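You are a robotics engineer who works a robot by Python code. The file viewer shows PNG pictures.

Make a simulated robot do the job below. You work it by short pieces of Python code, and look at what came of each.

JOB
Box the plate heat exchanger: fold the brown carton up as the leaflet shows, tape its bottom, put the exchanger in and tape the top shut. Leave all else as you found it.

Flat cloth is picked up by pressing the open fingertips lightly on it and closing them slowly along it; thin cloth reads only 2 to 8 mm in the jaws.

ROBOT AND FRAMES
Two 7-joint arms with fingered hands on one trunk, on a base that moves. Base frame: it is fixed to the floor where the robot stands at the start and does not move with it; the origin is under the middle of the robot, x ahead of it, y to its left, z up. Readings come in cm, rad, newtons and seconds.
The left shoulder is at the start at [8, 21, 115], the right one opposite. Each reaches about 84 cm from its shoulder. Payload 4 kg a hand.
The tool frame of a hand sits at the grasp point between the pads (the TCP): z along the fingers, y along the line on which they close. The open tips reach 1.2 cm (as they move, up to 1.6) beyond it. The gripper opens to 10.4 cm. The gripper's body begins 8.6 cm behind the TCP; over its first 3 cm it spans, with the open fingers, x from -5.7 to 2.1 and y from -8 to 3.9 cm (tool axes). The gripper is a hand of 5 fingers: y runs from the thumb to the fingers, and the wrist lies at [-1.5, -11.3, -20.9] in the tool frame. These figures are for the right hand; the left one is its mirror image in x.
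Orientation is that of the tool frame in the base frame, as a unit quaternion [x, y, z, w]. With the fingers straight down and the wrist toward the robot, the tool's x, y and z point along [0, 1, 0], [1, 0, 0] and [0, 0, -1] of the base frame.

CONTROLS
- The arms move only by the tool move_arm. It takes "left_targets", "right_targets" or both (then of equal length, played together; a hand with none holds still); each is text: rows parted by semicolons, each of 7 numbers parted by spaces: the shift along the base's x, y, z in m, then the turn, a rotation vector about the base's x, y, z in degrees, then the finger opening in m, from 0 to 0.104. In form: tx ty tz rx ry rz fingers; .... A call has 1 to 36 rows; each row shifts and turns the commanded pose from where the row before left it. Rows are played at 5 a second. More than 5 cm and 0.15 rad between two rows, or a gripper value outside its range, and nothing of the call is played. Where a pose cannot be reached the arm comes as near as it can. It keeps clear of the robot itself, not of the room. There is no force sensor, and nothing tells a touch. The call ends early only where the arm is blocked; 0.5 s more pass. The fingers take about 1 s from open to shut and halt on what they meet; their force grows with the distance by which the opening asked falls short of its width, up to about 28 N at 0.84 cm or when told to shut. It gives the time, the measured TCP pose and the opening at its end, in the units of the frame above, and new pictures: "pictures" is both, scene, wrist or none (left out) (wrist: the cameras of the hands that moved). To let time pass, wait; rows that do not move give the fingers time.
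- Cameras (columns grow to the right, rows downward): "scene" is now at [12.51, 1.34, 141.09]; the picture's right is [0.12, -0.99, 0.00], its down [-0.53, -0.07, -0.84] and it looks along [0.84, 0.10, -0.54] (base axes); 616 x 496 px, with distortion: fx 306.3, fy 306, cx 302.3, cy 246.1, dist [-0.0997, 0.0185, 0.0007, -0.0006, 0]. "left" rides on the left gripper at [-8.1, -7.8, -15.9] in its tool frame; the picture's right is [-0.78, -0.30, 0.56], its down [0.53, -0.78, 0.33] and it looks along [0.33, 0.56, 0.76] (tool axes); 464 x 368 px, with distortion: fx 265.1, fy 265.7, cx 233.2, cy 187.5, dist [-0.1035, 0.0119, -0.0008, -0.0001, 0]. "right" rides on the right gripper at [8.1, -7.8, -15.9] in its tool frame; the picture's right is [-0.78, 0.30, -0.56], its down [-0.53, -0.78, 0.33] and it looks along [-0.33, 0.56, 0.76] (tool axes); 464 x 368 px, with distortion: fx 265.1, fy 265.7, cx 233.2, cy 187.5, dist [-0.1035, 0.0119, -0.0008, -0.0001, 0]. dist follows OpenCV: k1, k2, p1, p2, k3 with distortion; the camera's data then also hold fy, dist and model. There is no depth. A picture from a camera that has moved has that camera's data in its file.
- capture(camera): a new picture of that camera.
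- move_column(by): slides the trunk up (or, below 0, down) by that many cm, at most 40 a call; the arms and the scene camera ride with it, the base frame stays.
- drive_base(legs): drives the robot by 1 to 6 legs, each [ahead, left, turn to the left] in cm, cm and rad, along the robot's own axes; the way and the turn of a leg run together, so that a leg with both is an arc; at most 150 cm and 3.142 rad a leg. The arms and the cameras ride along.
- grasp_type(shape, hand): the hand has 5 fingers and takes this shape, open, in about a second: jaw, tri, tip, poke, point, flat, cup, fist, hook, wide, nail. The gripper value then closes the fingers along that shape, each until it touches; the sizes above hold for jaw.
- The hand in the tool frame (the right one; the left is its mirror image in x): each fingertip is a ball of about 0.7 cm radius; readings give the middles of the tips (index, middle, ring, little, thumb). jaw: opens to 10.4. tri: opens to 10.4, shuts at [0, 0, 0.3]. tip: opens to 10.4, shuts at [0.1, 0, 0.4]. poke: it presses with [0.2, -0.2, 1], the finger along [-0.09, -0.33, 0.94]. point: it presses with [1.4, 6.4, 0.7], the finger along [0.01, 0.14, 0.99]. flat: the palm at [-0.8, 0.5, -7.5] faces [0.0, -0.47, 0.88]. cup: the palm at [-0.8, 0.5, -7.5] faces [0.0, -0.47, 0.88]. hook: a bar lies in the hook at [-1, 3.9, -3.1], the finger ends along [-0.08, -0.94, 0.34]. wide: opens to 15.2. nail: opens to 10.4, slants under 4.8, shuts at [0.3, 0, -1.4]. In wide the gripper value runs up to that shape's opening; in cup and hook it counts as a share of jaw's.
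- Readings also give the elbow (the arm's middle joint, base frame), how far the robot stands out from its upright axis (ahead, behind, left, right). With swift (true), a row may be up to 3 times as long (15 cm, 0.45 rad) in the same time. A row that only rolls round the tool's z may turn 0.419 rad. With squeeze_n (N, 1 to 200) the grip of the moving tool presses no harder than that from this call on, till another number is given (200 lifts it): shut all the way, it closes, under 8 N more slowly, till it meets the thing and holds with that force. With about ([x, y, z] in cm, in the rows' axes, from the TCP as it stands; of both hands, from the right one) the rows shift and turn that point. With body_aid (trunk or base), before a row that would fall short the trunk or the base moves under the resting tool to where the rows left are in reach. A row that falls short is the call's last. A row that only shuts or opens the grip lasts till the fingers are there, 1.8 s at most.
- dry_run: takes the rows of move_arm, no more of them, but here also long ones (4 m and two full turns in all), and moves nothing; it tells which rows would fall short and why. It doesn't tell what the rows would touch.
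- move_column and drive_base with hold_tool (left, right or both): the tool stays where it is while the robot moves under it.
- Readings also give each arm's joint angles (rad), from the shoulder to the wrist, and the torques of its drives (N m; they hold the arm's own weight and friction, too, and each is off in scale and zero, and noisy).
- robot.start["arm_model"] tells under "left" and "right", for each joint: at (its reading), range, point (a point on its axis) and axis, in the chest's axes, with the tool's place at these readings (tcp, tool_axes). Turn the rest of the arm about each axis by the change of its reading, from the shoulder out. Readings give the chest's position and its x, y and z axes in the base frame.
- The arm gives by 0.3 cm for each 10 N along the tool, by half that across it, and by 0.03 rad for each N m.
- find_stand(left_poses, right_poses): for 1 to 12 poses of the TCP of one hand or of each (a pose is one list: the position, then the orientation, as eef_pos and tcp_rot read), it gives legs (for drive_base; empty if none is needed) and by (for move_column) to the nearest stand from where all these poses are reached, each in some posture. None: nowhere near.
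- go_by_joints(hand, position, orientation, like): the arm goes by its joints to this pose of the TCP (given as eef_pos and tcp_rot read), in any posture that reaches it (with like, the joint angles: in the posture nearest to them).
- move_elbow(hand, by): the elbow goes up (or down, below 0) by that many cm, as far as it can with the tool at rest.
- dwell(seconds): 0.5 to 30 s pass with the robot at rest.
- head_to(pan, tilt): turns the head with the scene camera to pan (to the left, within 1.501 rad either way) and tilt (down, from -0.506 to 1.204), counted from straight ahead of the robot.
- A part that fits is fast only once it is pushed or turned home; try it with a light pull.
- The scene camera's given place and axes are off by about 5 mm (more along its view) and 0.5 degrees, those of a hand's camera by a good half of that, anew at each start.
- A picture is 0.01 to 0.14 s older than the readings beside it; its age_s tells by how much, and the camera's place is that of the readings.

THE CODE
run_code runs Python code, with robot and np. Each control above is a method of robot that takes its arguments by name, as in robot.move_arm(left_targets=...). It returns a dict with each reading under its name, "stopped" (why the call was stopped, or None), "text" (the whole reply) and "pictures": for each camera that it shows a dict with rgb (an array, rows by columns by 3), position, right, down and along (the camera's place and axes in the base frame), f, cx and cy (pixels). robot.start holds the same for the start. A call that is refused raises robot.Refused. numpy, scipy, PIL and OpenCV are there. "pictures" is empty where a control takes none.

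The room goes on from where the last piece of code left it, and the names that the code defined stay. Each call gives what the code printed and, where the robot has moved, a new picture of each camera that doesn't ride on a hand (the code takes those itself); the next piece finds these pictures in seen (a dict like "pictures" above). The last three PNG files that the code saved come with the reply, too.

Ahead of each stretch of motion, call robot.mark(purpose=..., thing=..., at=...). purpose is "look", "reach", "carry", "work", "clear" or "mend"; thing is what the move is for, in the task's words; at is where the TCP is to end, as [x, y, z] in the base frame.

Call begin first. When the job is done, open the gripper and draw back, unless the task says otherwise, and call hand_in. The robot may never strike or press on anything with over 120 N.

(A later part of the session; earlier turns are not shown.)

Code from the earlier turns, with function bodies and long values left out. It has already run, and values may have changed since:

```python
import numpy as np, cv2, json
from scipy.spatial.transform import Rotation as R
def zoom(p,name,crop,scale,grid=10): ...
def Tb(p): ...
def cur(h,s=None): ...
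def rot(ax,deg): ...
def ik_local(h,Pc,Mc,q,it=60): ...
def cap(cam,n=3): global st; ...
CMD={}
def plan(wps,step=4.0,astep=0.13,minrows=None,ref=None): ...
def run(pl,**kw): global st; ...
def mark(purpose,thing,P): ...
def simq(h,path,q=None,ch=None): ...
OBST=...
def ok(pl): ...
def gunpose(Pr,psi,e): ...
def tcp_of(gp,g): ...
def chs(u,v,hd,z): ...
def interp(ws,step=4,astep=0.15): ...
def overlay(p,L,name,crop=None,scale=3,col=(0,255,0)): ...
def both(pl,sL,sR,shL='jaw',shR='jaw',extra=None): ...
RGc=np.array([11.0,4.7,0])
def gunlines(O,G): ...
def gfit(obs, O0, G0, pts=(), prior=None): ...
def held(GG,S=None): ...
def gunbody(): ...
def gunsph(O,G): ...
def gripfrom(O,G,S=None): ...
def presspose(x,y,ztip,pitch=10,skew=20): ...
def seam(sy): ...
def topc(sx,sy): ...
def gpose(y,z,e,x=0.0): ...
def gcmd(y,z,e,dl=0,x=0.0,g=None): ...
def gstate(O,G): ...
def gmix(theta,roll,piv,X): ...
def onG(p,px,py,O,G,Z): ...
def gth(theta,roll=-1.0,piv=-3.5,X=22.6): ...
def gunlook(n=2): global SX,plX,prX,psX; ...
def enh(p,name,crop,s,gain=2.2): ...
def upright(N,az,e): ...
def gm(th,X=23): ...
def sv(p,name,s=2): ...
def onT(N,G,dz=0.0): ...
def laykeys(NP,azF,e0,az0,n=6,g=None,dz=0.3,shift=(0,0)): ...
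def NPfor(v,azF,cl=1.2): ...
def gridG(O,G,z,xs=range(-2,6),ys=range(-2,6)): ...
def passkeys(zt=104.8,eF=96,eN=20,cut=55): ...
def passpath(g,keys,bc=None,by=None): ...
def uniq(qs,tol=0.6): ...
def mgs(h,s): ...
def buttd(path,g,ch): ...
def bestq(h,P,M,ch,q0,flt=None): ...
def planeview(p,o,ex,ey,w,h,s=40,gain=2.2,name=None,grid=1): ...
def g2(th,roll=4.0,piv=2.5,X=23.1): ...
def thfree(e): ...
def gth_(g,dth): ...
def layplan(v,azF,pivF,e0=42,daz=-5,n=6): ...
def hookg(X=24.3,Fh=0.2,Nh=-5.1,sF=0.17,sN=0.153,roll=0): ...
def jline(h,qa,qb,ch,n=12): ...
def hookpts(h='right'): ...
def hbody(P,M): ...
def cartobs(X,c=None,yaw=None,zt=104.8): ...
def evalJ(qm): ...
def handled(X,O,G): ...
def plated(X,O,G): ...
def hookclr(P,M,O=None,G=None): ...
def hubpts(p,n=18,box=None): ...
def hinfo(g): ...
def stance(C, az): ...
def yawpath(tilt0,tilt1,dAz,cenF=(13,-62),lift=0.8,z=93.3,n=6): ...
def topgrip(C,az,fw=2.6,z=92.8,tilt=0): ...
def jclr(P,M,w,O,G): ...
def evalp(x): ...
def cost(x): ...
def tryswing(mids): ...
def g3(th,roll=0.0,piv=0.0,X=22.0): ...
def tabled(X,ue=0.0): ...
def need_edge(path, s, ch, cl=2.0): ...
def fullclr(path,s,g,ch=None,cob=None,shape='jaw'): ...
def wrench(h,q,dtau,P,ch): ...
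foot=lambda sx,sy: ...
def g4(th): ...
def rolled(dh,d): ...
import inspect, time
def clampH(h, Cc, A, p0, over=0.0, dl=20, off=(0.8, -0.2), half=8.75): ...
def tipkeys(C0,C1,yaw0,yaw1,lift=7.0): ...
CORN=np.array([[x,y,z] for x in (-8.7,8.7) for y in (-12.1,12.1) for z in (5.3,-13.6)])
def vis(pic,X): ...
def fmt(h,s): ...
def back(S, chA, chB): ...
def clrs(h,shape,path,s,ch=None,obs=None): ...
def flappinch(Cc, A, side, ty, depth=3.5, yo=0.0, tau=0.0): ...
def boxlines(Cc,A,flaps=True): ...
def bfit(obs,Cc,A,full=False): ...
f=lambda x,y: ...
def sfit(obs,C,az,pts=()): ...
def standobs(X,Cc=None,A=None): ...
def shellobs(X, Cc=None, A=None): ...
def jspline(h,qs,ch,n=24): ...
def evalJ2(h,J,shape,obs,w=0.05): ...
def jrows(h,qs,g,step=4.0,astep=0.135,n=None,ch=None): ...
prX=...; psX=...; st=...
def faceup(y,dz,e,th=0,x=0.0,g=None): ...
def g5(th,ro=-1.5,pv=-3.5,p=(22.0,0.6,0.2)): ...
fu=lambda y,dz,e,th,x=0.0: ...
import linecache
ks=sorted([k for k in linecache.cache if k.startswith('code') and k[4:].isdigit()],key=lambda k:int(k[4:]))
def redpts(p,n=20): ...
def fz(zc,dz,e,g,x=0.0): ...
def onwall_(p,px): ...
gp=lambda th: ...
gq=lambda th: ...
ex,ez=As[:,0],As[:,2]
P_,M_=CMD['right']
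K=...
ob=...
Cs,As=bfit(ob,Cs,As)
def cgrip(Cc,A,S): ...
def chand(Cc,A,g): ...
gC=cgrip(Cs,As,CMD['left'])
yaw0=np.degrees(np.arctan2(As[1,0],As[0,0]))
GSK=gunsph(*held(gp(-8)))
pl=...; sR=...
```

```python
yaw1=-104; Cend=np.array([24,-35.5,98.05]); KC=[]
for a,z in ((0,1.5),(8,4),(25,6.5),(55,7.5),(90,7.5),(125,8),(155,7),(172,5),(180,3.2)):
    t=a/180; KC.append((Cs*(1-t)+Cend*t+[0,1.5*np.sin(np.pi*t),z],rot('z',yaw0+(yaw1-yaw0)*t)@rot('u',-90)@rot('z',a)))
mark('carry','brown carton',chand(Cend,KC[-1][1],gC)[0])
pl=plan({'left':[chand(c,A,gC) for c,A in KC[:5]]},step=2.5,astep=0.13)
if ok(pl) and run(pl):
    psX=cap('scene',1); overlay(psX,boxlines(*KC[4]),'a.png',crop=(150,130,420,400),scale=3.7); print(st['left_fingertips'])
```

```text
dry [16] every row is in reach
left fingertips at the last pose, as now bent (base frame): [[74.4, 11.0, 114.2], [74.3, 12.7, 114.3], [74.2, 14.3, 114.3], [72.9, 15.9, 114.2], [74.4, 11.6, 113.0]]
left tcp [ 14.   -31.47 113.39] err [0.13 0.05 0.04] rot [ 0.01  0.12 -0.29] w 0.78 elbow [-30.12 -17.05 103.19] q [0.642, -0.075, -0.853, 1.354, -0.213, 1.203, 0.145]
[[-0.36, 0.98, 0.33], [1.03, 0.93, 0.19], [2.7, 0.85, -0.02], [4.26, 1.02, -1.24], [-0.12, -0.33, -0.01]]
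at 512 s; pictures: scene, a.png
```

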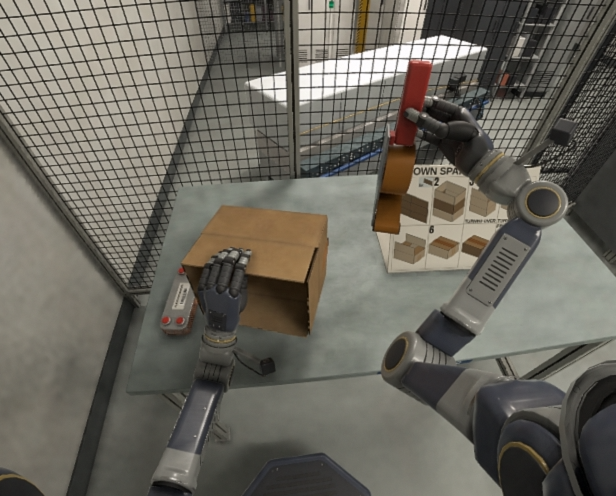

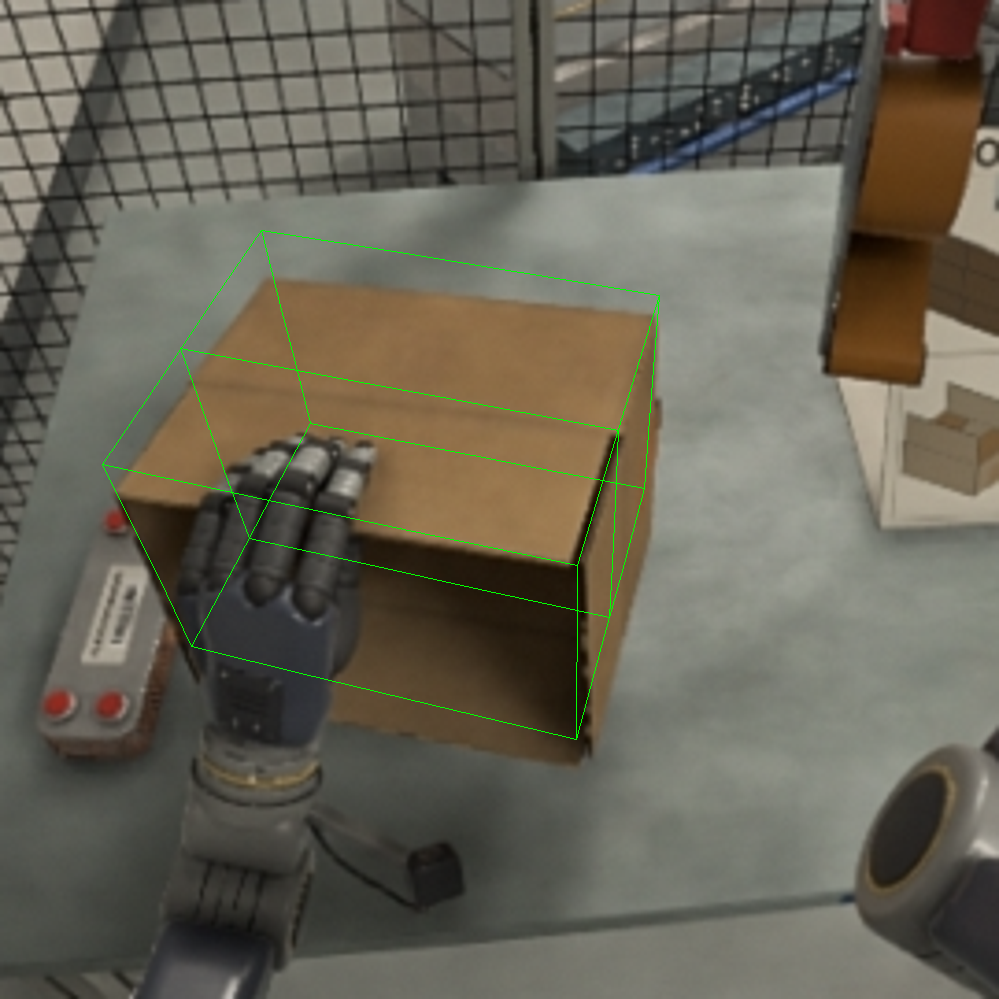

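```python
pl=plan({'left':[chand(c,A,gC) for c,A in KC[5:]]},step=2.5,astep=0.13)
if ok(pl) and run(pl):
    psX=cap('scene',2); plX=cap('left',2); overlay(psX,boxlines(*KC[-1]),'a.png',crop=(150,130,420,400),scale=3.7); zoom(psX,'b.png',(205,175,335,345),6); zoom(plX,'c.png',(0,0,464,368),2.5,20); print(st['left_fingertips'])
```

```text
dry [15] every row is in reach
left fingertips at the last pose, as now bent (base frame): [[76.4, 1.7, 100.8], [76.3, 1.7, 102.3], [76.2, 1.7, 103.9], [75.0, 1.6, 105.5], [76.3, 2.9, 101.2]]
left tcp [ 12.55 -40.72 101.36] err [ 0.1  -0.07  0.11] rot [ 0.34  0.19 -0.08] w 0.72 elbow [-29.89 -16.99 103.11] q [0.545, -0.066, -0.686, 1.59, -1.656, 1.037, -0.042]
[[-0.56, 1.0, 0.29], [1.11, 0.95, 0.34], [2.82, 0.74, 0.15], [4.17, 0.82, -1.2], [-0.09, -0.2, -0.15]]
at 516 s; pictures: scene, a.png, b.png, c.png
```

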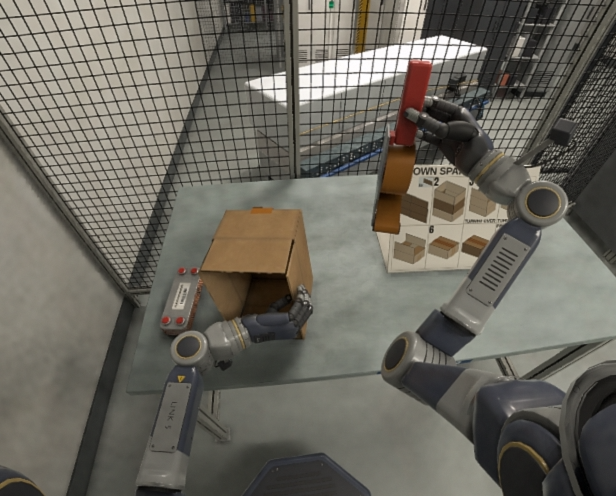

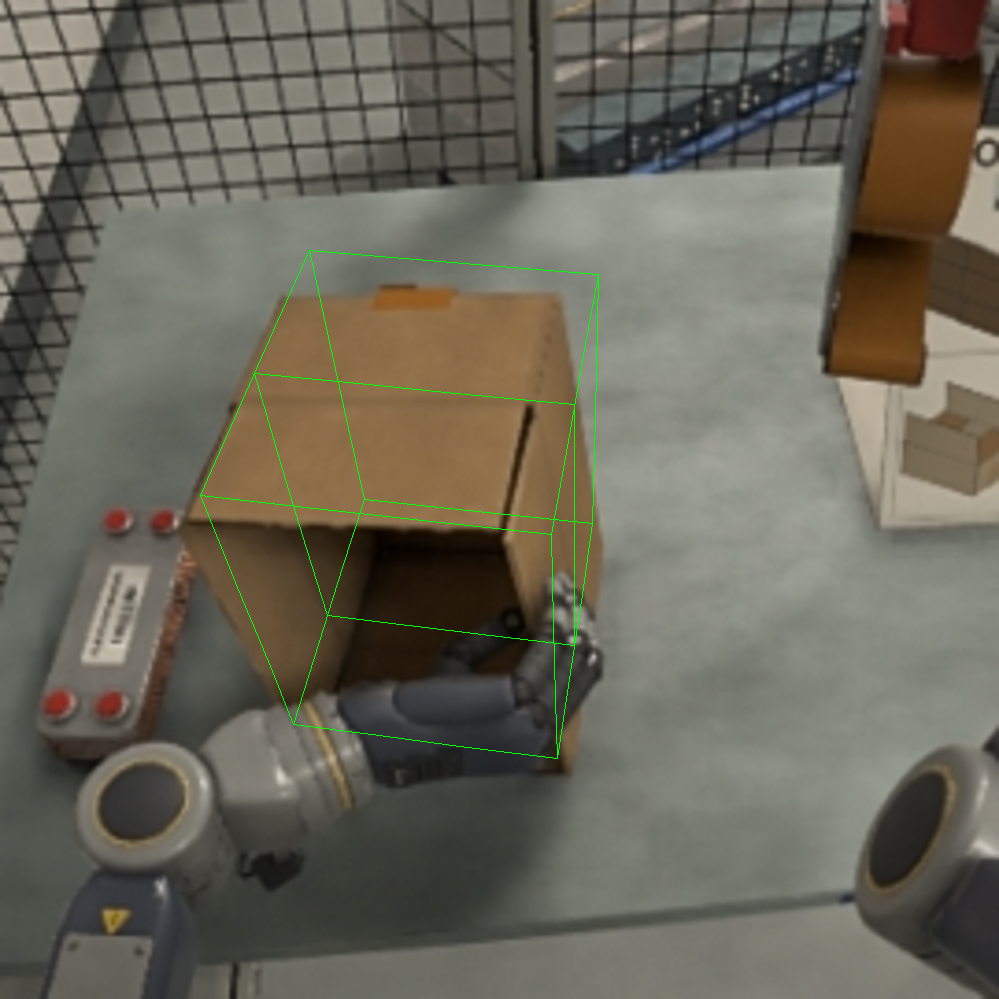

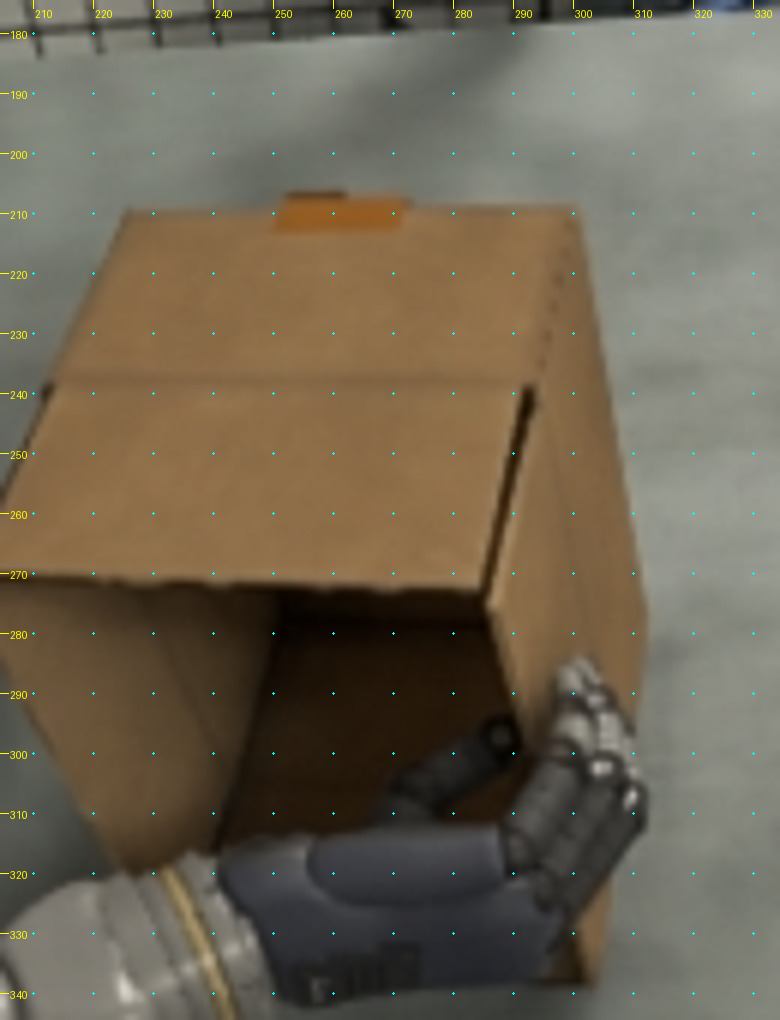

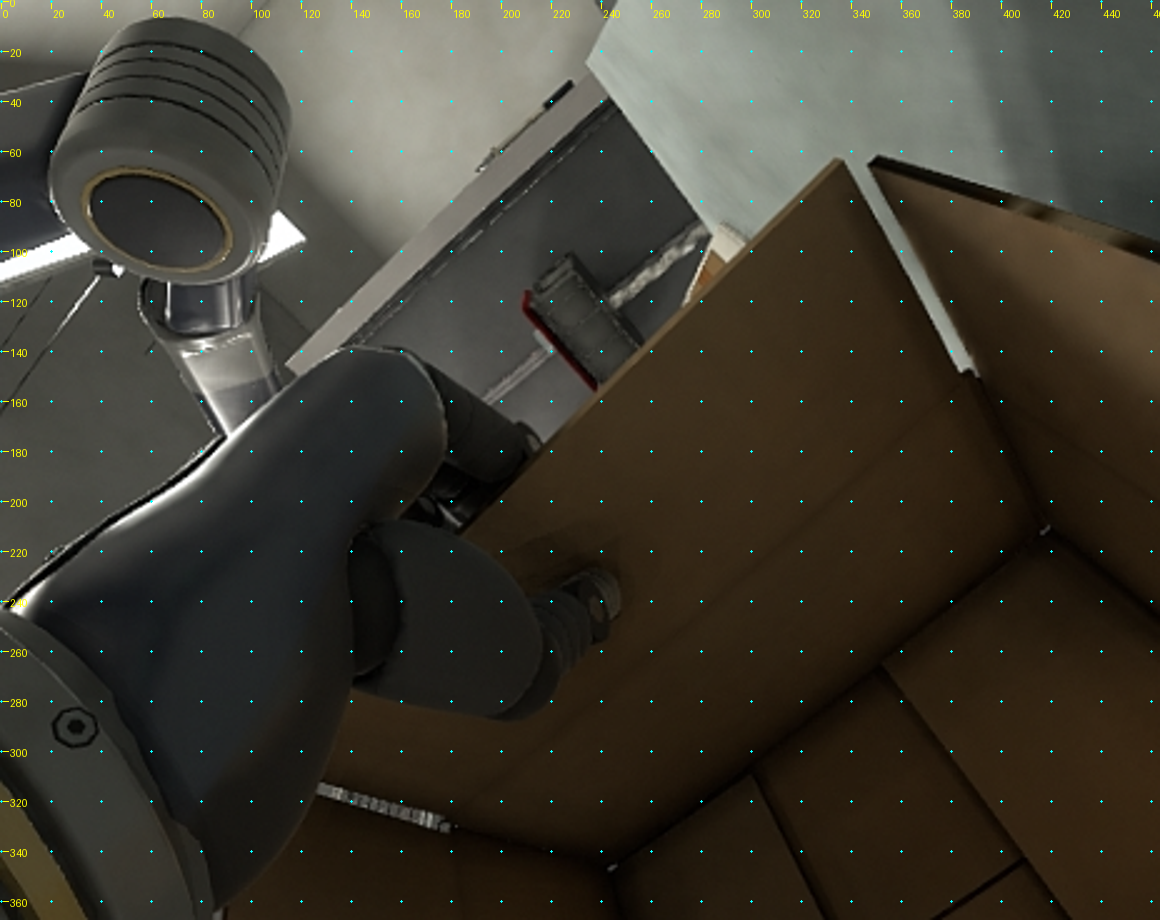

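```python
ob=[(psX,225.3,209.3,(-8.7,-12.15,4.7)),(psX,301,208.5,(8.7,-12.15,4.7)),(psX,201,269.8,(-8.25,-12.2,-13.6)),(psX,285,272.3,(8.25,-12.2,-13.6)),(psX,292.5,238.5,(8.4,-12.2,-5.2)),(psX,212.5,238,(-8.4,-12.2,-5.2)),(psX,303.5,339,(8.6,11.9,-13.6)),(psX,312.5,278,(8.7,12.05,5.0)),
 (plX,349,63,(8.25,12.05,-13.6)),(plX,417.5,211,(8.5,11.9,4.9)),(plX,244.5,346.5,(8.5,-11.9,4.9)),(plX,387,148.5,(8.4,11.9,-5.2)),(plX,179,330,(8.4,-11.9,-5.2))]
Cf,Af=bfit(ob,KC[-1][0],rot('z',-104)@rot('u',-90),True); print('lowest',(Cf+CORN@Af.T)[:,2].round(1))
gC=cgrip(Cf,Af,CMD['left']); print(gC[0].round(2),gC[1].round(2))
for yaw in (-102,-105):
    Cs=np.array([23.5,-35.0,98.1]); As=rot('z',yaw)@rot('u',-90)
    pl=plan({'left':[chand(Cs+[0,0,1.0],As,gC),chand(Cs,As,gC)]},step=[1.5,0.6],astep=0.06); sL=simq('left',pl['left']); print(len(sL),fmt('left',sL),sL[-1][0],pl['left'][-1][0])
    clrs('left','jaw',pl['left'],sL,obs={k:OBST[k] for k in ('exch','table')})
    P_,M_,_=pl['left'][-1]; print('cam',P_+M_@[-8.1,-7.8,-15.9],'wrist',P_+M_@[1.5,-11.3,-20.9])
```

```text
C [ 23.7  -35.    99.17] x [-0.24 -0.96  0.13] z [ 0.97 -0.24 -0.05] yaw -103.8 [[1.9, 0.2], [0.4, -0.4], [-1.2, 0.4], [-0.5, 0.2], [0.3, 1.0], [1.3, 1.2], [0.0, -0.3], [0.6, -0.9], [-1.6, -0.4], [-0.0, 0.3], [0.9, -1.1], [2.6, 3.1], [-0.3, 0.6]]
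lowest [109.7 110.7  85.8  86.7 112.  113.   88.1  89. ]
[ 8.37 -0.52 -9.62] [[ 0.19  0.94  0.27]
 [-0.98  0.2   0.01]
 [-0.05 -0.27  0.96]]
5 e0.0 m[1.3, 1.1, 1.9, 1.0, 1.1, 1.0, 2.8] [ 0.53 -0.1  -0.7   1.56 -1.72  0.96 -0.17] [ 12.35 -41.19  98.62]
left {'exch': (13.9, 4), 'table': (4.0, 4), 'gun': (18.5, 0)}
cam [  2.53 -25.6   92.31] wrist [ -1.13 -21.94 102.44]
5 e0.0 m[1.3, 1.1, 1.9, 1.0, 1.1, 1.0, 2.8] [ 0.54 -0.07 -0.68  1.55 -1.71  1.05 -0.18] [ 12.04 -40.6   98.62]
left {'exch': (12.8, 4), 'table': (4.0, 4), 'gun': (18.8, 0)}
cam [  3.05 -24.51  92.31] wrist [ -0.41 -20.67 102.44]
at 516 s; pictures: none, as the robot has not moved
```

```python
Cs=np.array([23.5,-35.0,98.1]); As=rot('z',-103.5)@rot('u',-90)
wl=[chand(Cs+[0,0,0.8],As,gC),chand(Cs,As,gC)]
K=[fz(1.0,5.5,84,gp(-11),x=9),fz(0.3,3.6,72,g5(-16,-4,-4.8,(21.9,0.65,0.2)),x=0.5)]
pl=plan({'left':wl,'right':K},step=[3.5,2.5],astep=0.08); sR=simq('right',pl['right']); print(len(sR),fmt('right',sR),sR[-1][0]); fullclr(pl['right'],sR,gp(-14),cob=standobs)
mark('carry','brown carton and tape gun',K[-1][0])
if ok(pl) and run(pl):
    gunlook(3); zoom(psX,'a.png',(195,70,345,365),4.2); overlay(psX,boxlines(Cs,As),'b.png',crop=(180,170,350,370),scale=5)
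```

```text
10 e0.0 m[1.3, 1.5, 2.0, 0.8, 1.2, 0.8, 2.3] [-0.52  0.45  0.45  1.73  1.62 -0.74 -0.31]
{'handbox': 11.1, 'gunbox': 2.2, 'handleaf': 25.3, 'gunleaf': 19.6, 'handtable': 17.3, 'guntable': 26.5, 'gunleft': 14.2} butt 48.1 e 0.00
dry [10, 10] every row is in reach
left fingertips at the last pose, as now bent (base frame): [[76.3, 1.4, 97.8], [76.3, 1.2, 99.5], [76.1, 1.1, 101.2], [74.7, 0.9, 102.6], [76.1, 2.5, 98.5]]
right fingertips at the last pose, as now bent (base frame): [[79.6, 11.0, 136.5], [80.5, 11.5, 135.1], [81.3, 11.6, 133.8], [82.6, 10.9, 132.4], [77.5, 10.9, 134.1]]
left tcp [ 12.25 -40.75  98.91] err [0.06 0.15 0.29] rot [-0.18 -0.2   0.13] w 0.71 elbow [-30.84 -17.11 103.38] q [0.531, -0.098, -0.681, 1.569, -1.724, 1.002, -0.175]
right tcp [ 17.68 -33.9  134.82] err [-0.07  0.03 -0.06] rot [-0.    0.3   0.03] w 1.45 elbow [-16.71 -51.3  104.67] q [-0.527, 0.443, 0.457, 1.74, 1.618, -0.735, -0.298]
[[0.49, 1.72, 0.43], [-1.19, 1.4, 0.29], [-2.64, 1.0, -0.22], [-4.15, 1.19, -1.19], [0.22, -1.52, 0.24]] [-0.24, 12.33, -0.19, 7.62, 1.19, 0.3, -0.03]
at 518 s; pictures: scene, a.png, b.png
```

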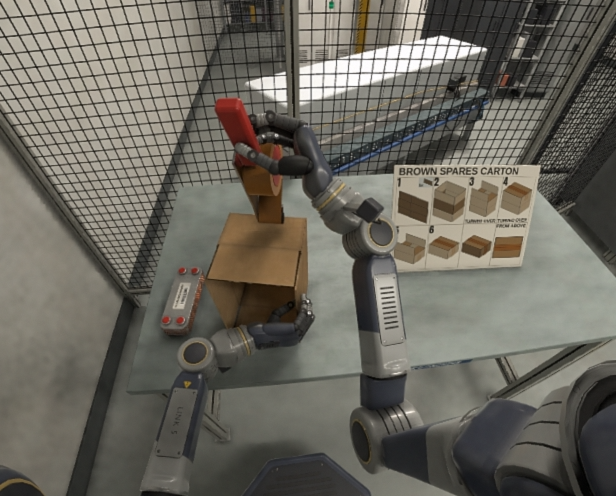

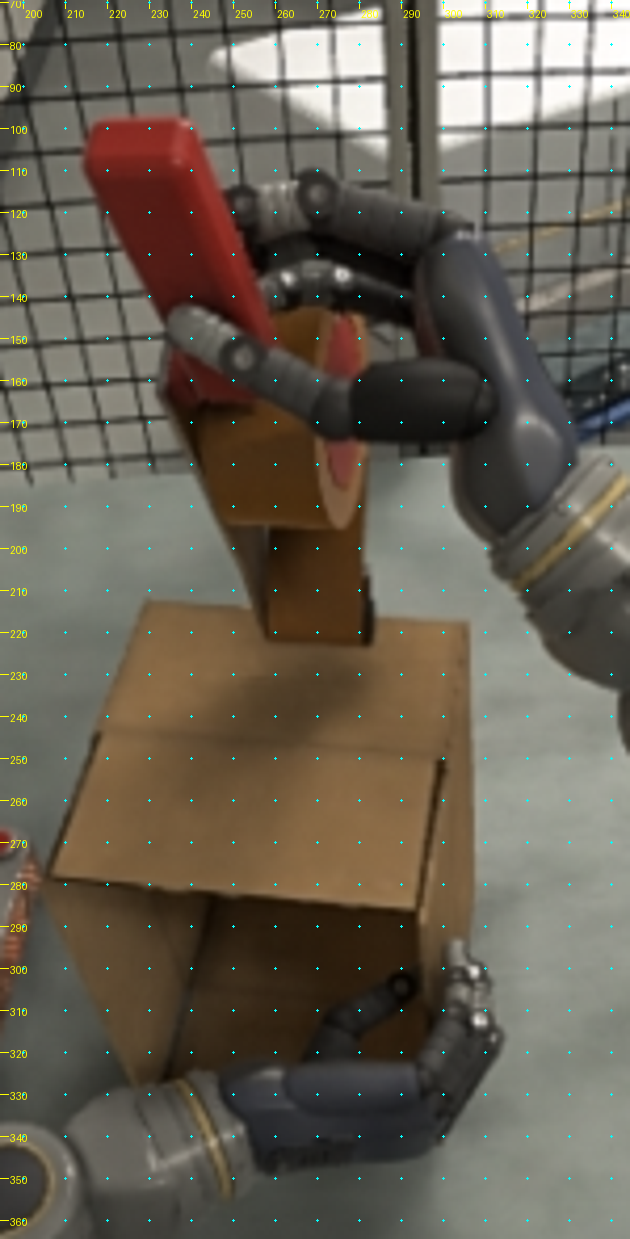

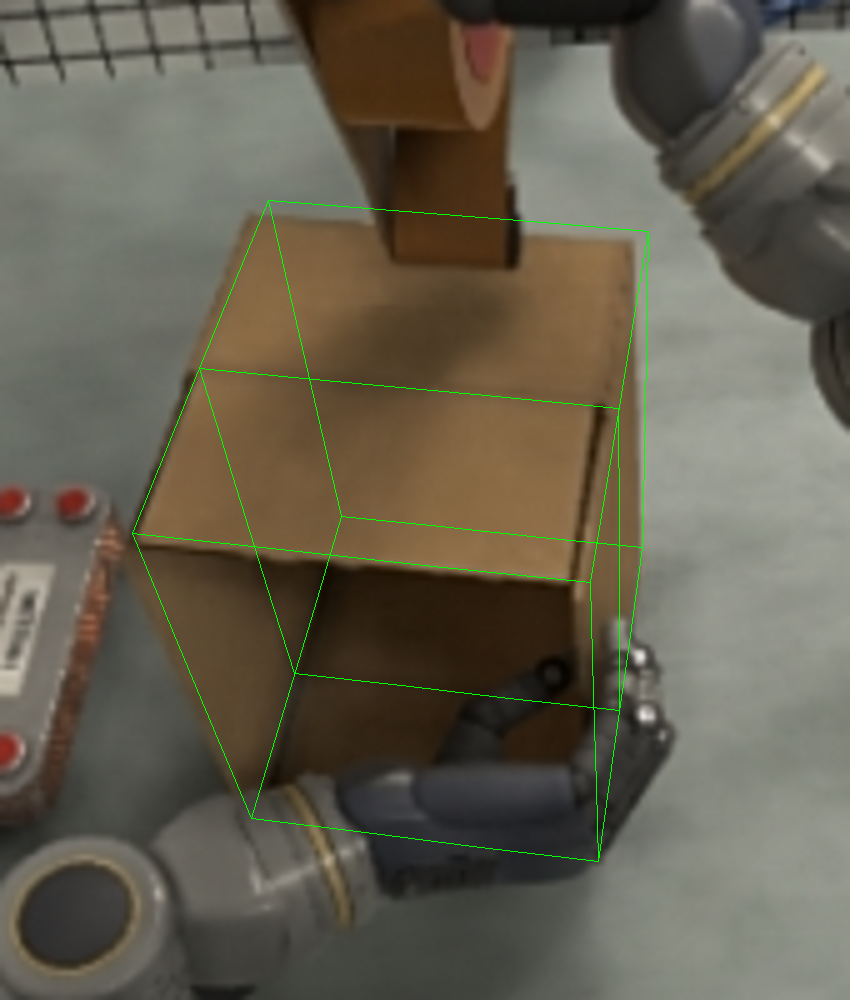

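```python
ob=[(psX,229.3,212.3,(-8.7,-12.15,4.7)),(psX,306.2,217.5,(8.7,-12.15,4.7)),(psX,207,278,(-8.25,-12.2,-13.6)),(psX,293.5,285.5,(8.25,-12.2,-13.6)),(psX,299.5,250.5,(8.4,-12.2,-5.2)),(psX,218,244,(-8.4,-12.2,-5.2)),(psX,307,283,(8.7,12.05,5.0))]
Cs,As=bfit(ob,Cs,As); bfit(ob,Cs,As,True)
gL=g5(7,1.5,-3.6,(22.1,0.63,0.2))
K=[fz(0.0,1.3,69,g5(-15,-4,-4.8,(21.9,0.65,0.2)),x=0.3),fz(0.3,1.2,64,g5(-5,-2,-4,(22,0.65,0.2)),x=0.4),fz(0.8,1.2,62,gL,x=0.6),fz(1.5,1.2,62,gL,x=0.6)]
pl=plan({'right':K},step=[1.2,1.5,1.5,0.4],astep=0.075); sR=simq('right',pl['right']); print(len(sR),fmt('right',sR),sR[-1][0])
mark('work','tape gun',K[-1][0])
if ok(pl) and run(pl):
    gunlook(4); planeview(psX,Cs+As@[-5,-12.1,7],As[:,0],-As[:,2],10,9,s=90,gain=2.0,name='a.png')
```

```text
C [ 23.35 -34.47  98.1 ] x [-0.22 -0.98  0.  ] z [ 0.98 -0.22  0.  ] yaw -102.5 [[0.4, -0.3], [0.1, -0.2], [-0.7, -0.2], [0.2, 0.4], [0.3, 0.5], [0.3, 0.4], [-1.1, -3.4]]
C [ 22.73 -34.53  98.29] x [-0.22 -0.98  0.01] z [ 0.98 -0.22 -0.03] yaw -102.5 [[0.4, 0.7], [0.2, 0.2], [-1.5, -0.5], [0.2, -0.4], [0.4, 0.2], [-0.1, 0.6], [-0.2, -0.8]]
10 e0.0 m[1.3, 1.4, 2.1, 0.7, 1.1, 1.2, 2.5] [-0.57  0.31  0.44  1.82  1.54 -0.69 -0.03]
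dry [10] every row is in reach
right fingertips at the last pose, as now bent (base frame): [[77.1, 11.1, 132.6], [77.6, 11.4, 131.1], [78.0, 11.4, 129.4], [79.1, 11.0, 128.1], [74.5, 10.5, 130.9]]
right tcp [ 14.86 -33.08 131.86] err [-0.28 -0.01  0.6 ] rot [-0.16 -1.97 -0.07] w 1.32 elbow [-20.  -53.1 103.7] q [-0.562, 0.305, 0.44, 1.826, 1.576, -0.702, -0.072]
[[0.66, 1.28, 0.25], [-1.07, 1.56, 0.4], [-2.7, 1.72, 0.01], [-4.2, 1.82, -1.18], [-0.51, -1.7, 0.32]] [-0.21, 4.43, 0.95, 1.97, -0.19, 0.11, 0.35]
at 521 s; pictures: scene, a.png
```

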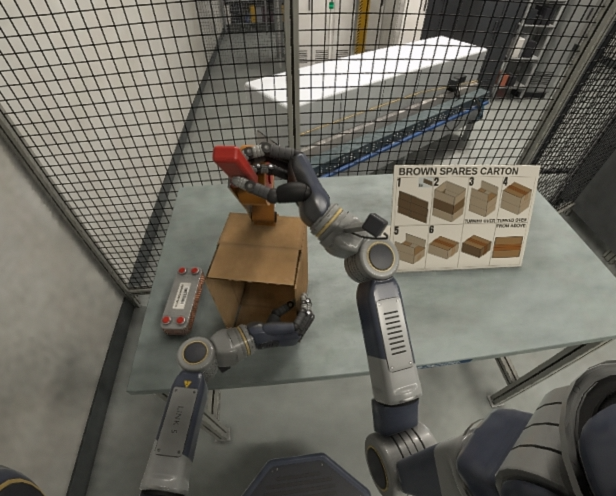

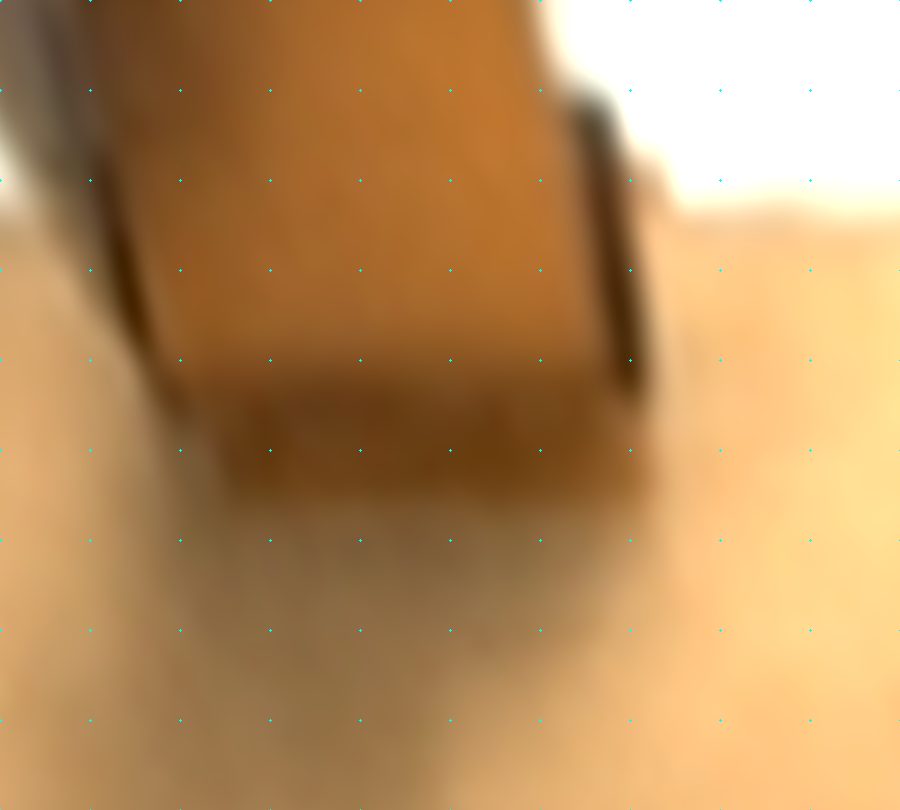

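```python
P_,M_=CMD['right']; ex,ez=As[:,0],As[:,2]
K=[(P_-ez*3.3,M_,0.0),fz(-0.3,1.3,69,gp(0),x=0.5),fz(-0.3,1.7,79,gp(-10),x=0.5),fz(0.0,5,86,gp(-9),x=3),tcp_of(gunpose([16,-57,112],-24,102),gp(-5))+(0.0,)]
pl=plan({'right':K},step=[0.6,1.8,1.8,2.5,4],astep=0.08); sR=simq('right',pl['right']); print(len(sR),fmt('right',sR),sR[-1][0]); fullclr(pl['right'][-6:],sR[-6:],gp(-6),cob=standobs)
mark('work','tape gun',K[0][0])
p1={'right':pl['right'][:6]}; p2={'right':pl['right'][6:]}
if ok(pl) and run(p1):
    mark('clear','tape gun',K[-1][0]); run(p2)
    gunlook(3); zoom(psX,'a.png',(195,185,345,365),5.5); zoom(psX,'b.png',(345,50,455,265),5)
```

```text
23 e0.0 m[1.3, 1.4, 1.9, 0.6, 1.3, 0.7, 2.2] [-0.02  0.55  0.65  1.86  1.14 -1.27  0.81]
{'handbox': 15.4, 'gunbox': 3.2, 'handleaf': 24.1, 'gunleaf': 17.8, 'handtable': 17.4, 'guntable': 24.5, 'gunleft': 15.1} butt 54.6 e 0.00
dry [23] every row is in reach
right fingertips at the last pose, as now bent (base frame): [[91.9, -11.4, 134.3], [92.2, -10.9, 132.6], [92.4, -11.0, 130.9], [92.5, -11.7, 129.2], [89.0, -11.0, 133.1]]
right tcp [ 11.92 -32.39 131.89] err [-0.   -0.04  0.63] rot [-0.1  -2.24 -0.06] w 1.35 elbow [-22.59 -54.8  103.19] q [-0.609, 0.213, 0.417, 1.93, 1.566, -0.628, -0.052]
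right tcp [ 20.85 -59.1  133.41] err [-0.08 -0.18 -0.06] rot [-0.07  0.04  0.32] w 1.38 elbow [-11.56 -56.69 106.27] q [-0.003, 0.553, 0.648, 1.866, 1.148, -1.285, 0.812]
[[0.65, 1.7, 0.4], [-1.07, 1.56, 0.4], [-2.91, 1.24, -0.04], [-4.32, 1.2, -1.19], [0.25, -1.42, 0.3]] [-0.89, 11.79, -0.55, 5.71, 1.51, 1.55, 0.12]
at 526 s; pictures: scene, a.png, b.png
```

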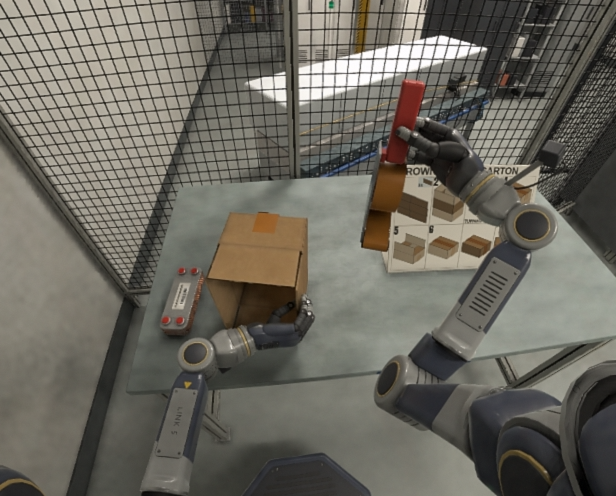

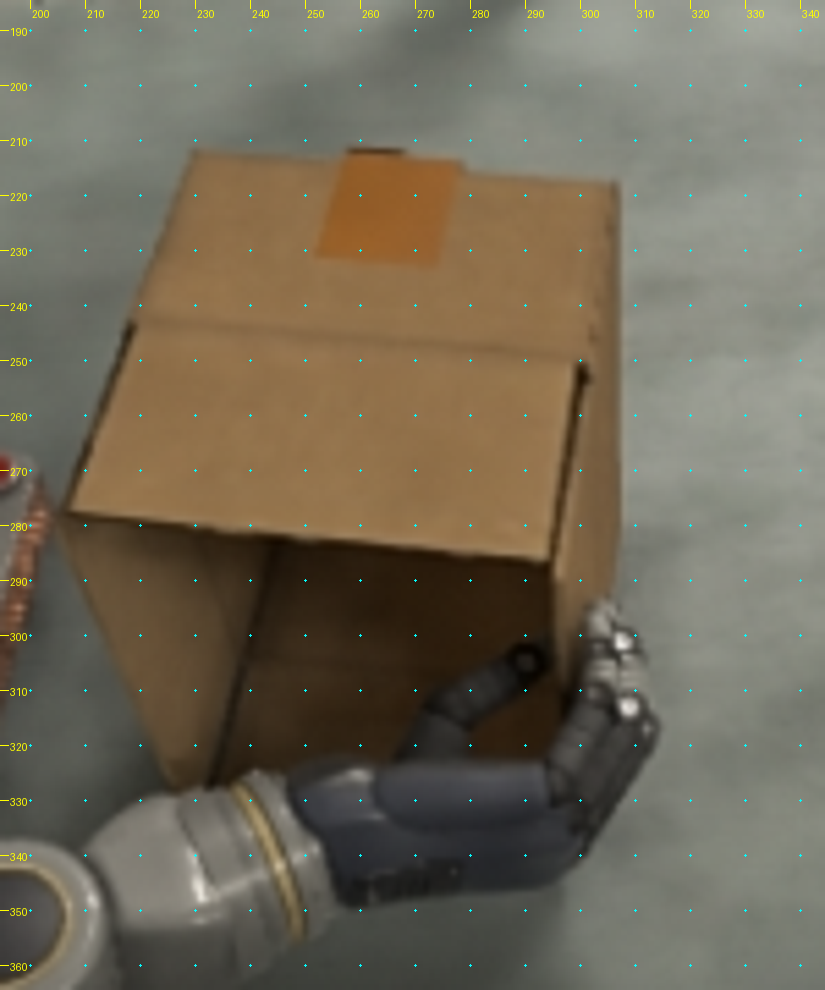

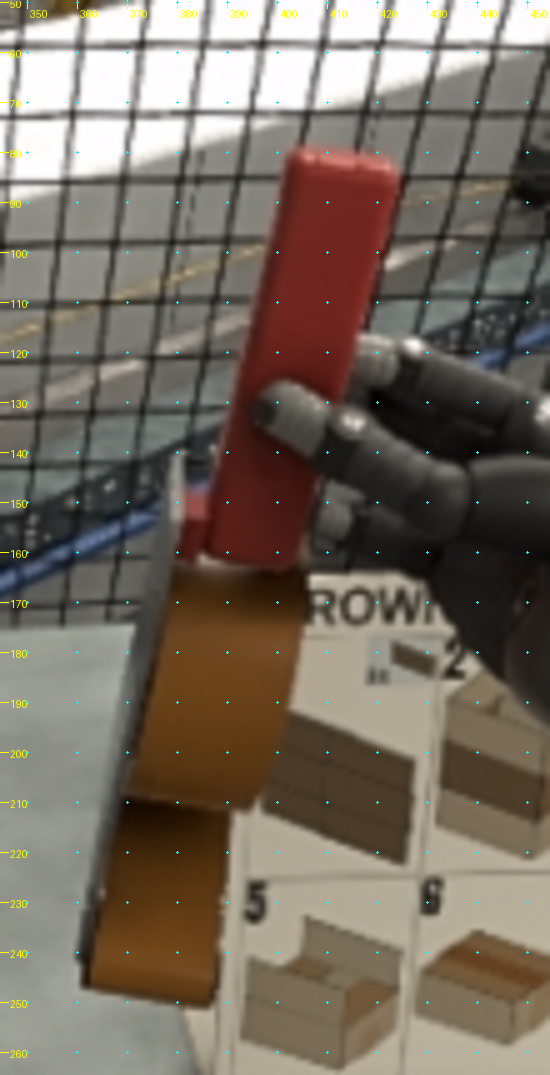

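```python
ob=[(prX,'handle',redpts(prX)),(psX,'handle',[(404,79),(413,79.5),(422,81),(425,86),(400.8,86),(395,112),(388.5,143),(419,108),(407,148)]),
    (psX,'roller',[(362,247),(374,249),(386,251.3),(389,243)]),(psX,'roll',[(372,209),(383,210.5),(394,211.5),(403.5,187),(406,170)])]
Oh,Gh=gfit(ob,*held(gp(-6)),prior=0.1); gH=gripfrom(Oh,Gh)
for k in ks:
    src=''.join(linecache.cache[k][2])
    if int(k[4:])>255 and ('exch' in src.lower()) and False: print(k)
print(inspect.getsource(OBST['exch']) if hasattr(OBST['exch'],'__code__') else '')
psE=cap('scene',6); zoom(psE,'a.png',(150,258,220,345),11)
```

```text
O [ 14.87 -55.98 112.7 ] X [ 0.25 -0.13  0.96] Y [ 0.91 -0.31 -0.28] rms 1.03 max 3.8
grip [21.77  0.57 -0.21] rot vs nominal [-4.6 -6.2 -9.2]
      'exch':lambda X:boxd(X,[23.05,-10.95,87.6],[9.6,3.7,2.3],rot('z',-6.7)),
at 526 s; pictures: a.png
```

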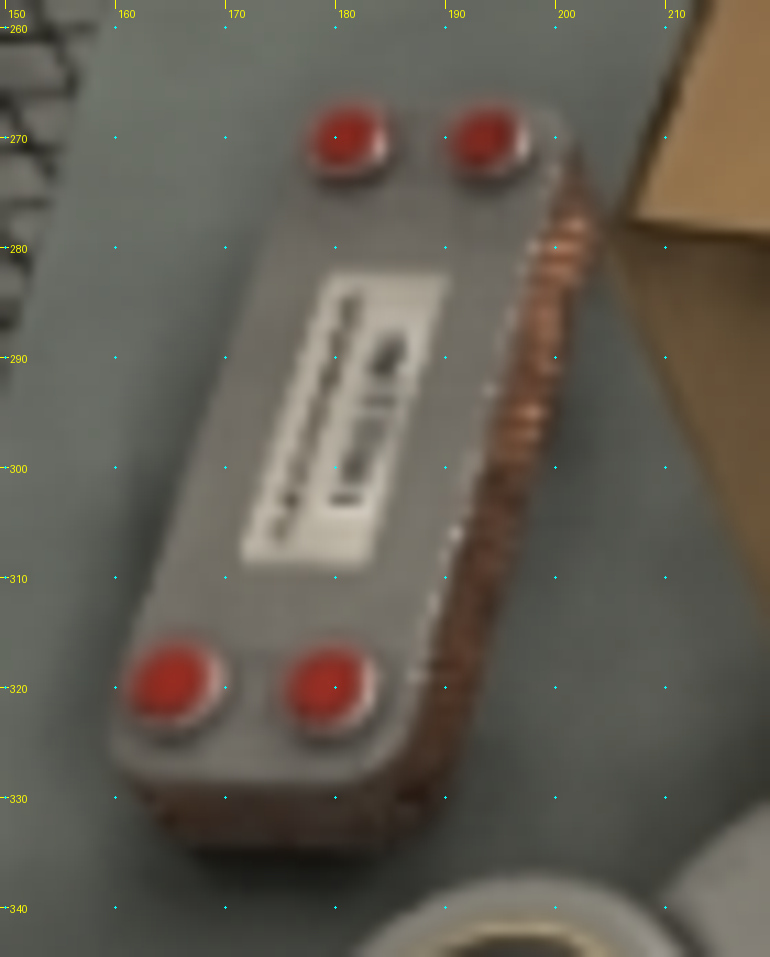

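```python
def legpose(Wc,az,z,over=0.0):
    # gun upside down, roll on the table, roller on a wall whose outward normal has azimuth az, at height z
    e=180-np.degrees(np.arctan2(RGc[1],RGc[0]))+np.degrees(np.arcsin((z-91.3)/np.hypot(*RGc[:2])))
    n=np.array([np.cos(np.radians(az)),np.sin(np.radians(az)),0]); return gunpose(np.r_[Wc,z]+n*(1.25-over),az,e),e
def leghand(Wc,az,z,th,over=0.0): return tcp_of(legpose(Wc,az,z,over)[0],gp(th))
print([round(legpose([0,0],0,z)[1],1) for z in (91.5,93.5,95.5)])
qR=np.array(st['right_joint angles']); S0=cur('right')
for stand in [(-33.7,-37,1,132.7),(-33.7,-37,1,122),(-45,-30,-10,125),(-42,-20,-20,125)]:
    ch_=chs(*stand); out=[]
    for az in (-60,-90,-120,-140,-160,-180):
        C=np.array([27,-38.]); n=np.array([np.cos(np.radians(az)),np.sin(np.radians(az))]); Wc=C+n*12.2
        ws=[S0]+[tcp_of(gunpose(np.r_[Wc+n*6,99],a,e),gp(-4)) for a,e in (((az-22)/2,105),(az,115))]+[leghand(Wc,az,91.5,0),leghand(Wc,az,95.5,-12)]
        q0=ik_local('right',ch_[1].T@(S0[0]-ch_[0]),ch_[1].T@S0[1],qR)[0]
        s=simq('right',interp(ws),q0,ch_); print(stand,az,fmt('right',s),s[-1][0].round(1),s[-1][2].round(0),s[-1][3].round(0))
```

```text
[np.float64(157.8), np.float64(167.5), np.float64(177.4)]
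(-33.7, -37, 1, 132.7) -60 e0.0 m[1.5, 1.2, 1.3, 0.4, 1.6, 0.8, 1.9] [ 0.   1.   1.3  0.5  0.3 -0.5  1.2] [ -1. -56. 115.] [ 23. -70. 104.]
(-33.7, -37, 1, 132.7) -90 e0.0 m[0.8, 1.2, 0.7, 0.7, 1.8, 0.9, 1.6] [-0.7  0.8  1.9  1.4  0.3 -0.4  1.4] [-10. -41. 113.] [  7. -64. 104.]
(-33.7, -37, 1, 132.7) -120 e13.3 m[0.0, 0.0, 0.3, 0.5, 1.0, 0.5, 0.0] [ 1.8 -1.1 -0.8  1.7  0.3  0.2  1.7] [-21. -32. 119.] [ -3. -50. 104.]
(-33.7, -37, 1, 132.7) -140 e15.4 m[0.4, 0.8, 0.0, 0.4, 0.8, 0.0, 0.0] [-1.4  1.3  2.5  1.5  0.1  0.8  2. ] [-21. -29. 127.] [ -6. -39. 104.]
(-33.7, -37, 1, 132.7) -160 e27.3 m[0.2, 0.9, 1.4, 0.3, 0.4, 0.0, 0.0] [-1.3  0.9  1.1  2.1 -1.7 -2.   3. ] [-22. -35. 114.] [ -1. -46. 133.]
(-33.7, -37, 1, 132.7) -180 e35.4 m[0.0, 1.0, 1.1, 0.3, 0.2, 0.0, 0.0] [-1.9  0.7  1.4  2.1 -1.5 -2.   3. ] [-33. -40. 110.] [ -7. -40. 125.]
(-33.7, -37, 1, 122) -60 e0.0 m[1.5, 1.2, 1.4, 0.8, 2.0, 0.7, 1.4] [-0.2  1.   1.2  0.9  0.  -0.7  1.6] [ -1. -52. 105.] [ 22. -70. 104.]
(-33.7, -37, 1, 122) -90 e0.0 m[0.8, 1.1, 1.0, 0.7, 1.8, 0.7, 0.9] [-0.8  0.8  1.6  1.6 -0.2 -0.6  2.1] [-13. -41. 101.] [  7. -64. 104.]
(-33.7, -37, 1, 122) -120 e10.8 m[0.0, 0.4, 0.0, 0.4, 0.9, 0.3, 0.0] [-1.1  1.6  2.4  2.  -1.3  0.3  2.8] [-13. -31. 125.] [ -3. -50. 104.]
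(-33.7, -37, 1, 122) -140 e14.3 m[0.5, 1.3, 1.5, 0.2, 0.7, 0.0, 0.0] [-1.3  0.5  1.   2.3 -1.4 -2.   3. ] [-24. -43.  96.] [ -6. -49. 119.]
(-33.7, -37, 1, 122) -160 e22.4 m[0.3, 1.2, 1.5, 0.2, 0.1, 0.0, 0.0] [-1.4  1.   0.9  2.1 -2.  -2.   3. ] [-23. -33. 105.] [ -4. -42. 126.]
(-33.7, -37, 1, 122) -180 e32.0 m[0.1, 1.0, 1.2, 0.2, 0.0, 0.0, 0.0] [-1.6  1.2  1.1  1.8 -2.2 -2.   3. ] [-29. -31. 109.] [ -3. -33. 125.]
(-45, -30, -10, 125) -60 e9.1 m[1.8, 0.8, 1.4, 0.0, 1.1, 0.9, 1.1] [ 0.1  1.2  0.3  0.   0.4 -0.3  1.9] [-14. -58. 113.] [ 14. -66. 106.]
(-45, -30, -10, 125) -90 e0.0 m[1.2, 0.8, 0.4, 0.8, 1.9, 1.0, 2.2] [-0.3  1.4  2.1  0.8  0.  -0.2  0.8] [-12. -47. 120.] [  7. -64. 104.]
(-45, -30, -10, 125) -120 e0.0 m[0.8, 0.6, 0.5, 1.0, 1.9, 0.9, 1.5] [-0.9  1.3  2.1  1.4 -0.1  0.2  1.5] [-20. -31. 119.] [ -3. -50. 104.]
(-45, -30, -10, 125) -140 e0.0 m[0.6, 0.4, 0.2, 0.8, 1.8, 0.5, 1.2] [-1.1  1.5  2.3  1.4 -0.2  0.7  1.8] [-24. -28. 124.] [ -6. -39. 104.]
(-45, -30, -10, 125) -160 e0.5 m[0.4, 0.4, 0.3, 0.7, 1.5, 0.0, 0.9] [-1.3  1.3  2.   1.1  0.5  1.4  1.6] [-30. -25. 118.] [ -4. -28. 104.]
(-45, -30, -10, 125) -180 e30.0 m[0.3, 1.1, 1.3, 0.7, 0.1, 0.0, 0.0] [-1.5  1.   1.   1.5 -1.9 -2.   3. ] [-37. -27. 109.] [-10. -27. 122.]
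(-42, -20, -20, 125) -60 e12.6 m[1.8, 0.7, 1.7, 0.0, 1.3, 0.9, 1.2] [-0.   1.2  0.2  0.   0.6 -0.3  1.8] [-16. -51. 113.] [ 12. -62. 107.]
(-42, -20, -20, 125) -90 e0.0 m[1.3, 0.8, 0.1, 0.4, 1.7, 0.9, 2.3] [-0.1  1.4  2.4  0.5 -0.3 -0.1  0.7] [-13. -49. 120.] [  7. -64. 104.]
(-42, -20, -20, 125) -120 e0.0 m[0.8, 0.7, 0.5, 0.9, 1.8, 0.9, 1.6] [-0.8  1.3  2.   1.3 -0.   0.   1.4] [-17. -28. 118.] [ -3. -50. 104.]
(-42, -20, -20, 125) -140 e0.0 m[0.6, 0.5, 0.3, 0.9, 1.8, 0.8, 1.3] [-1.1  1.4  2.3  1.4 -0.2  0.5  1.7] [-21. -21. 123.] [ -6. -39. 104.]
(-42, -20, -20, 125) -160 e0.0 m[0.4, 0.4, 0.2, 0.7, 1.6, 0.2, 1.1] [-1.2  1.5  2.4  1.3 -0.   1.1  1.8] [-23. -19. 125.] [ -4. -28. 104.]
(-42, -20, -20, 125) -180 e26.4 m[0.3, 1.1, 1.2, 0.7, 0.3, 0.0, 0.0] [-1.5  1.   1.   1.7 -1.8 -2.   3. ] [-33. -20. 107.] [ -8. -27. 123.]
at 526 s; pictures: none, as the robot has not moved
```

```python
gC=cgrip(Cs,As,CMD['left']); yaw0=np.degrees(np.arctan2(As[1,0],As[0,0]))
Cup=np.array([17.0,-31.0,91.4]); yawU=-97; KC=[]
for a,mg in ((0,1.2),(12,2.5),(30,3.2),(52,4),(72,4.6),(90,5)):
    t=a/90; c=Cs*(1-t)+Cup*t; c[2]=86+12.1*np.cos(np.radians(a))+5.3*np.sin(np.radians(a))+mg
    KC.append((c,rot('z',yaw0+(yawU-yaw0)*t)@rot('u',-90-a)))
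gk=lambda th,ro: g5(th,ro,-6.2,(21.8,0.6,-0.1))
Cg=np.array([17.6,-61.9]); azg=-31.6; Ok,Gk=stance(Cg,azg)
KG=[(gunpose(Ok+[5,0,21],-26,110),gk(-8,-4.4)),(gunpose(Ok+[3,0,15],-28,118),gk(-6,-4)),(gunpose(Ok+[1.5,0,9],-30,127),gk(-3,-3)),(gunpose(Ok+[0.3,0,4.5],azg,134),gk(-1,-2.5)),(gunpose(Ok+[0,0,2],azg,137.7),gk(0,-2)),(gunpose(Ok+[0,0,1.2],azg,137.7),gk(0,-2))]
pl=plan({'left':[chand(c,A,gC) for c,A in KC],'right':[tcp_of(k,g)+(0.0,) for k,g in KG]},step=3,astep=0.11)
sL=simq('left',pl['left']); sR=simq('right',pl['right']); print(len(sL),fmt('left',sL),sL[-1][0],fmt('right',sR),sR[-1][0])
GSK=gunsph(Ok,Gk); clrs('left','jaw',pl['left'],sL,obs={k:OBST[k] for k in ('exch','table')}); both(pl,sL,sR)
fullclr(pl['right'],sR,gk(-3,-3),cob=standobs)
print([round(float(OBST['exch'](c+np.r_[CORN,CORN*[1,0,1],CORN*[1,0.5,1]]@A.T).min()),1) for c,A in KC],ok(pl))
```

```text
19 e0.0 m[1.3, 1.1, 1.8, 0.7, 0.8, 0.4, 1.2] [ 0.12  0.93 -0.61  1.03 -1.72  1.63  1.78] e0.0 m[1.8, 1.3, 1.8, 0.6, 1.7, 0.8, 2.1] [-0.08  0.16  0.76  1.5   1.12 -1.08  0.87]
left {'exch': (13.4, 0), 'table': (4.5, 0), 'gun': (14.3, 0)}
between [16.7, 18.2, 19.6, 21.0, 22.1, 21.0, 20.6, 20.6, 20.9, 21.3, 21.6, 21.8, 22.1, 22.2, 22.3, 22.1, 21.7, 21.1, 20.5]
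{'handbox': 18.0, 'gunbox': 11.8, 'handleaf': 10.2, 'gunleaf': 8.4, 'handtable': 9.5, 'guntable': 1.0, 'gunleft': 5.8} butt 59.1 e 0.02
dry [19, 19] every row is in reach
left fingertips at the last pose, as now bent (base frame): [[79.1, 3.8, 105.8], [80.8, 4.2, 105.9], [82.4, 4.4, 106.1], [83.8, 4.8, 107.4], [79.6, 5.2, 105.7]]
right fingertips at the last pose, as now bent (base frame): [[95.5, -16.6, 102.2], [94.3, -16.0, 101.1], [93.1, -15.9, 99.9], [91.8, -16.5, 98.6], [92.9, -16.1, 104.0]]
[9.6, 10.1, 9.9, 9.1, 8.9, 8.3] True
at 526 s; pictures: scene
```

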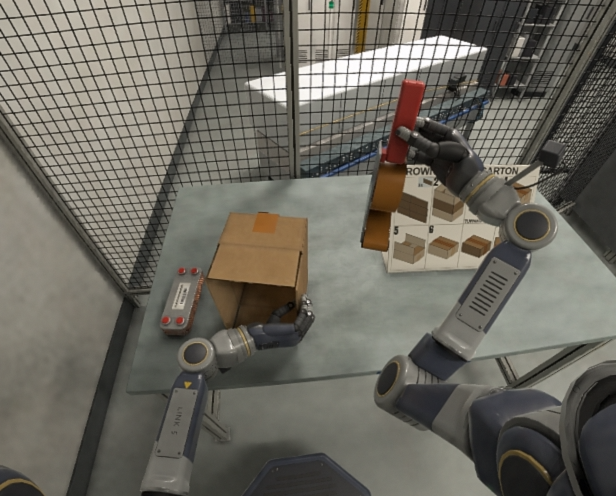

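```python
mark('carry','brown carton and tape gun',chand(Cup,KC[-1][1],gC)[0])
if run(pl):
    gunlook(2); O_,G_=held(gk(0,-2))
    overlay(psX,boxlines(*KC[-1])+gunlines(O_,G_),'a.png',crop=(150,170,470,410),scale=3.7); overlay(prX,gunlines(O_,G_),'b.png',scale=2); zoom(plX,'c.png',(0,0,464,368),2.5,20)
```

```text
left tcp [ 16.56 -39.94 105.81] err [ 0.1  -0.26 -0.  ] rot [ 0.15 -0.17 -0.13] w 0.77 elbow [ -3.41 -11.19 113.83] q [0.138, 0.939, -0.665, 1.042, -1.686, 1.602, 1.796]
right tcp [ 21.93 -64.81 102.68] err [-0.07 -0.09 -0.1 ] rot [-0.24  0.02  0.03] w 1.44 elbow [-22.96 -56.59 102.78] q [-0.042, 0.145, 0.728, 1.504, 1.136, -1.079, 0.871]
[[0.57, 1.59, 0.38], [-1.05, 1.58, 0.25], [-2.8, 1.51, 0.01], [-4.33, 1.45, -1.17], [-0.05, -1.54, 0.25]] [-0.57, 8.49, 0.43, 8.16, 1.79, 0.4, 0.27]
at 531 s; pictures: scene, a.png, b.png, c.png
```

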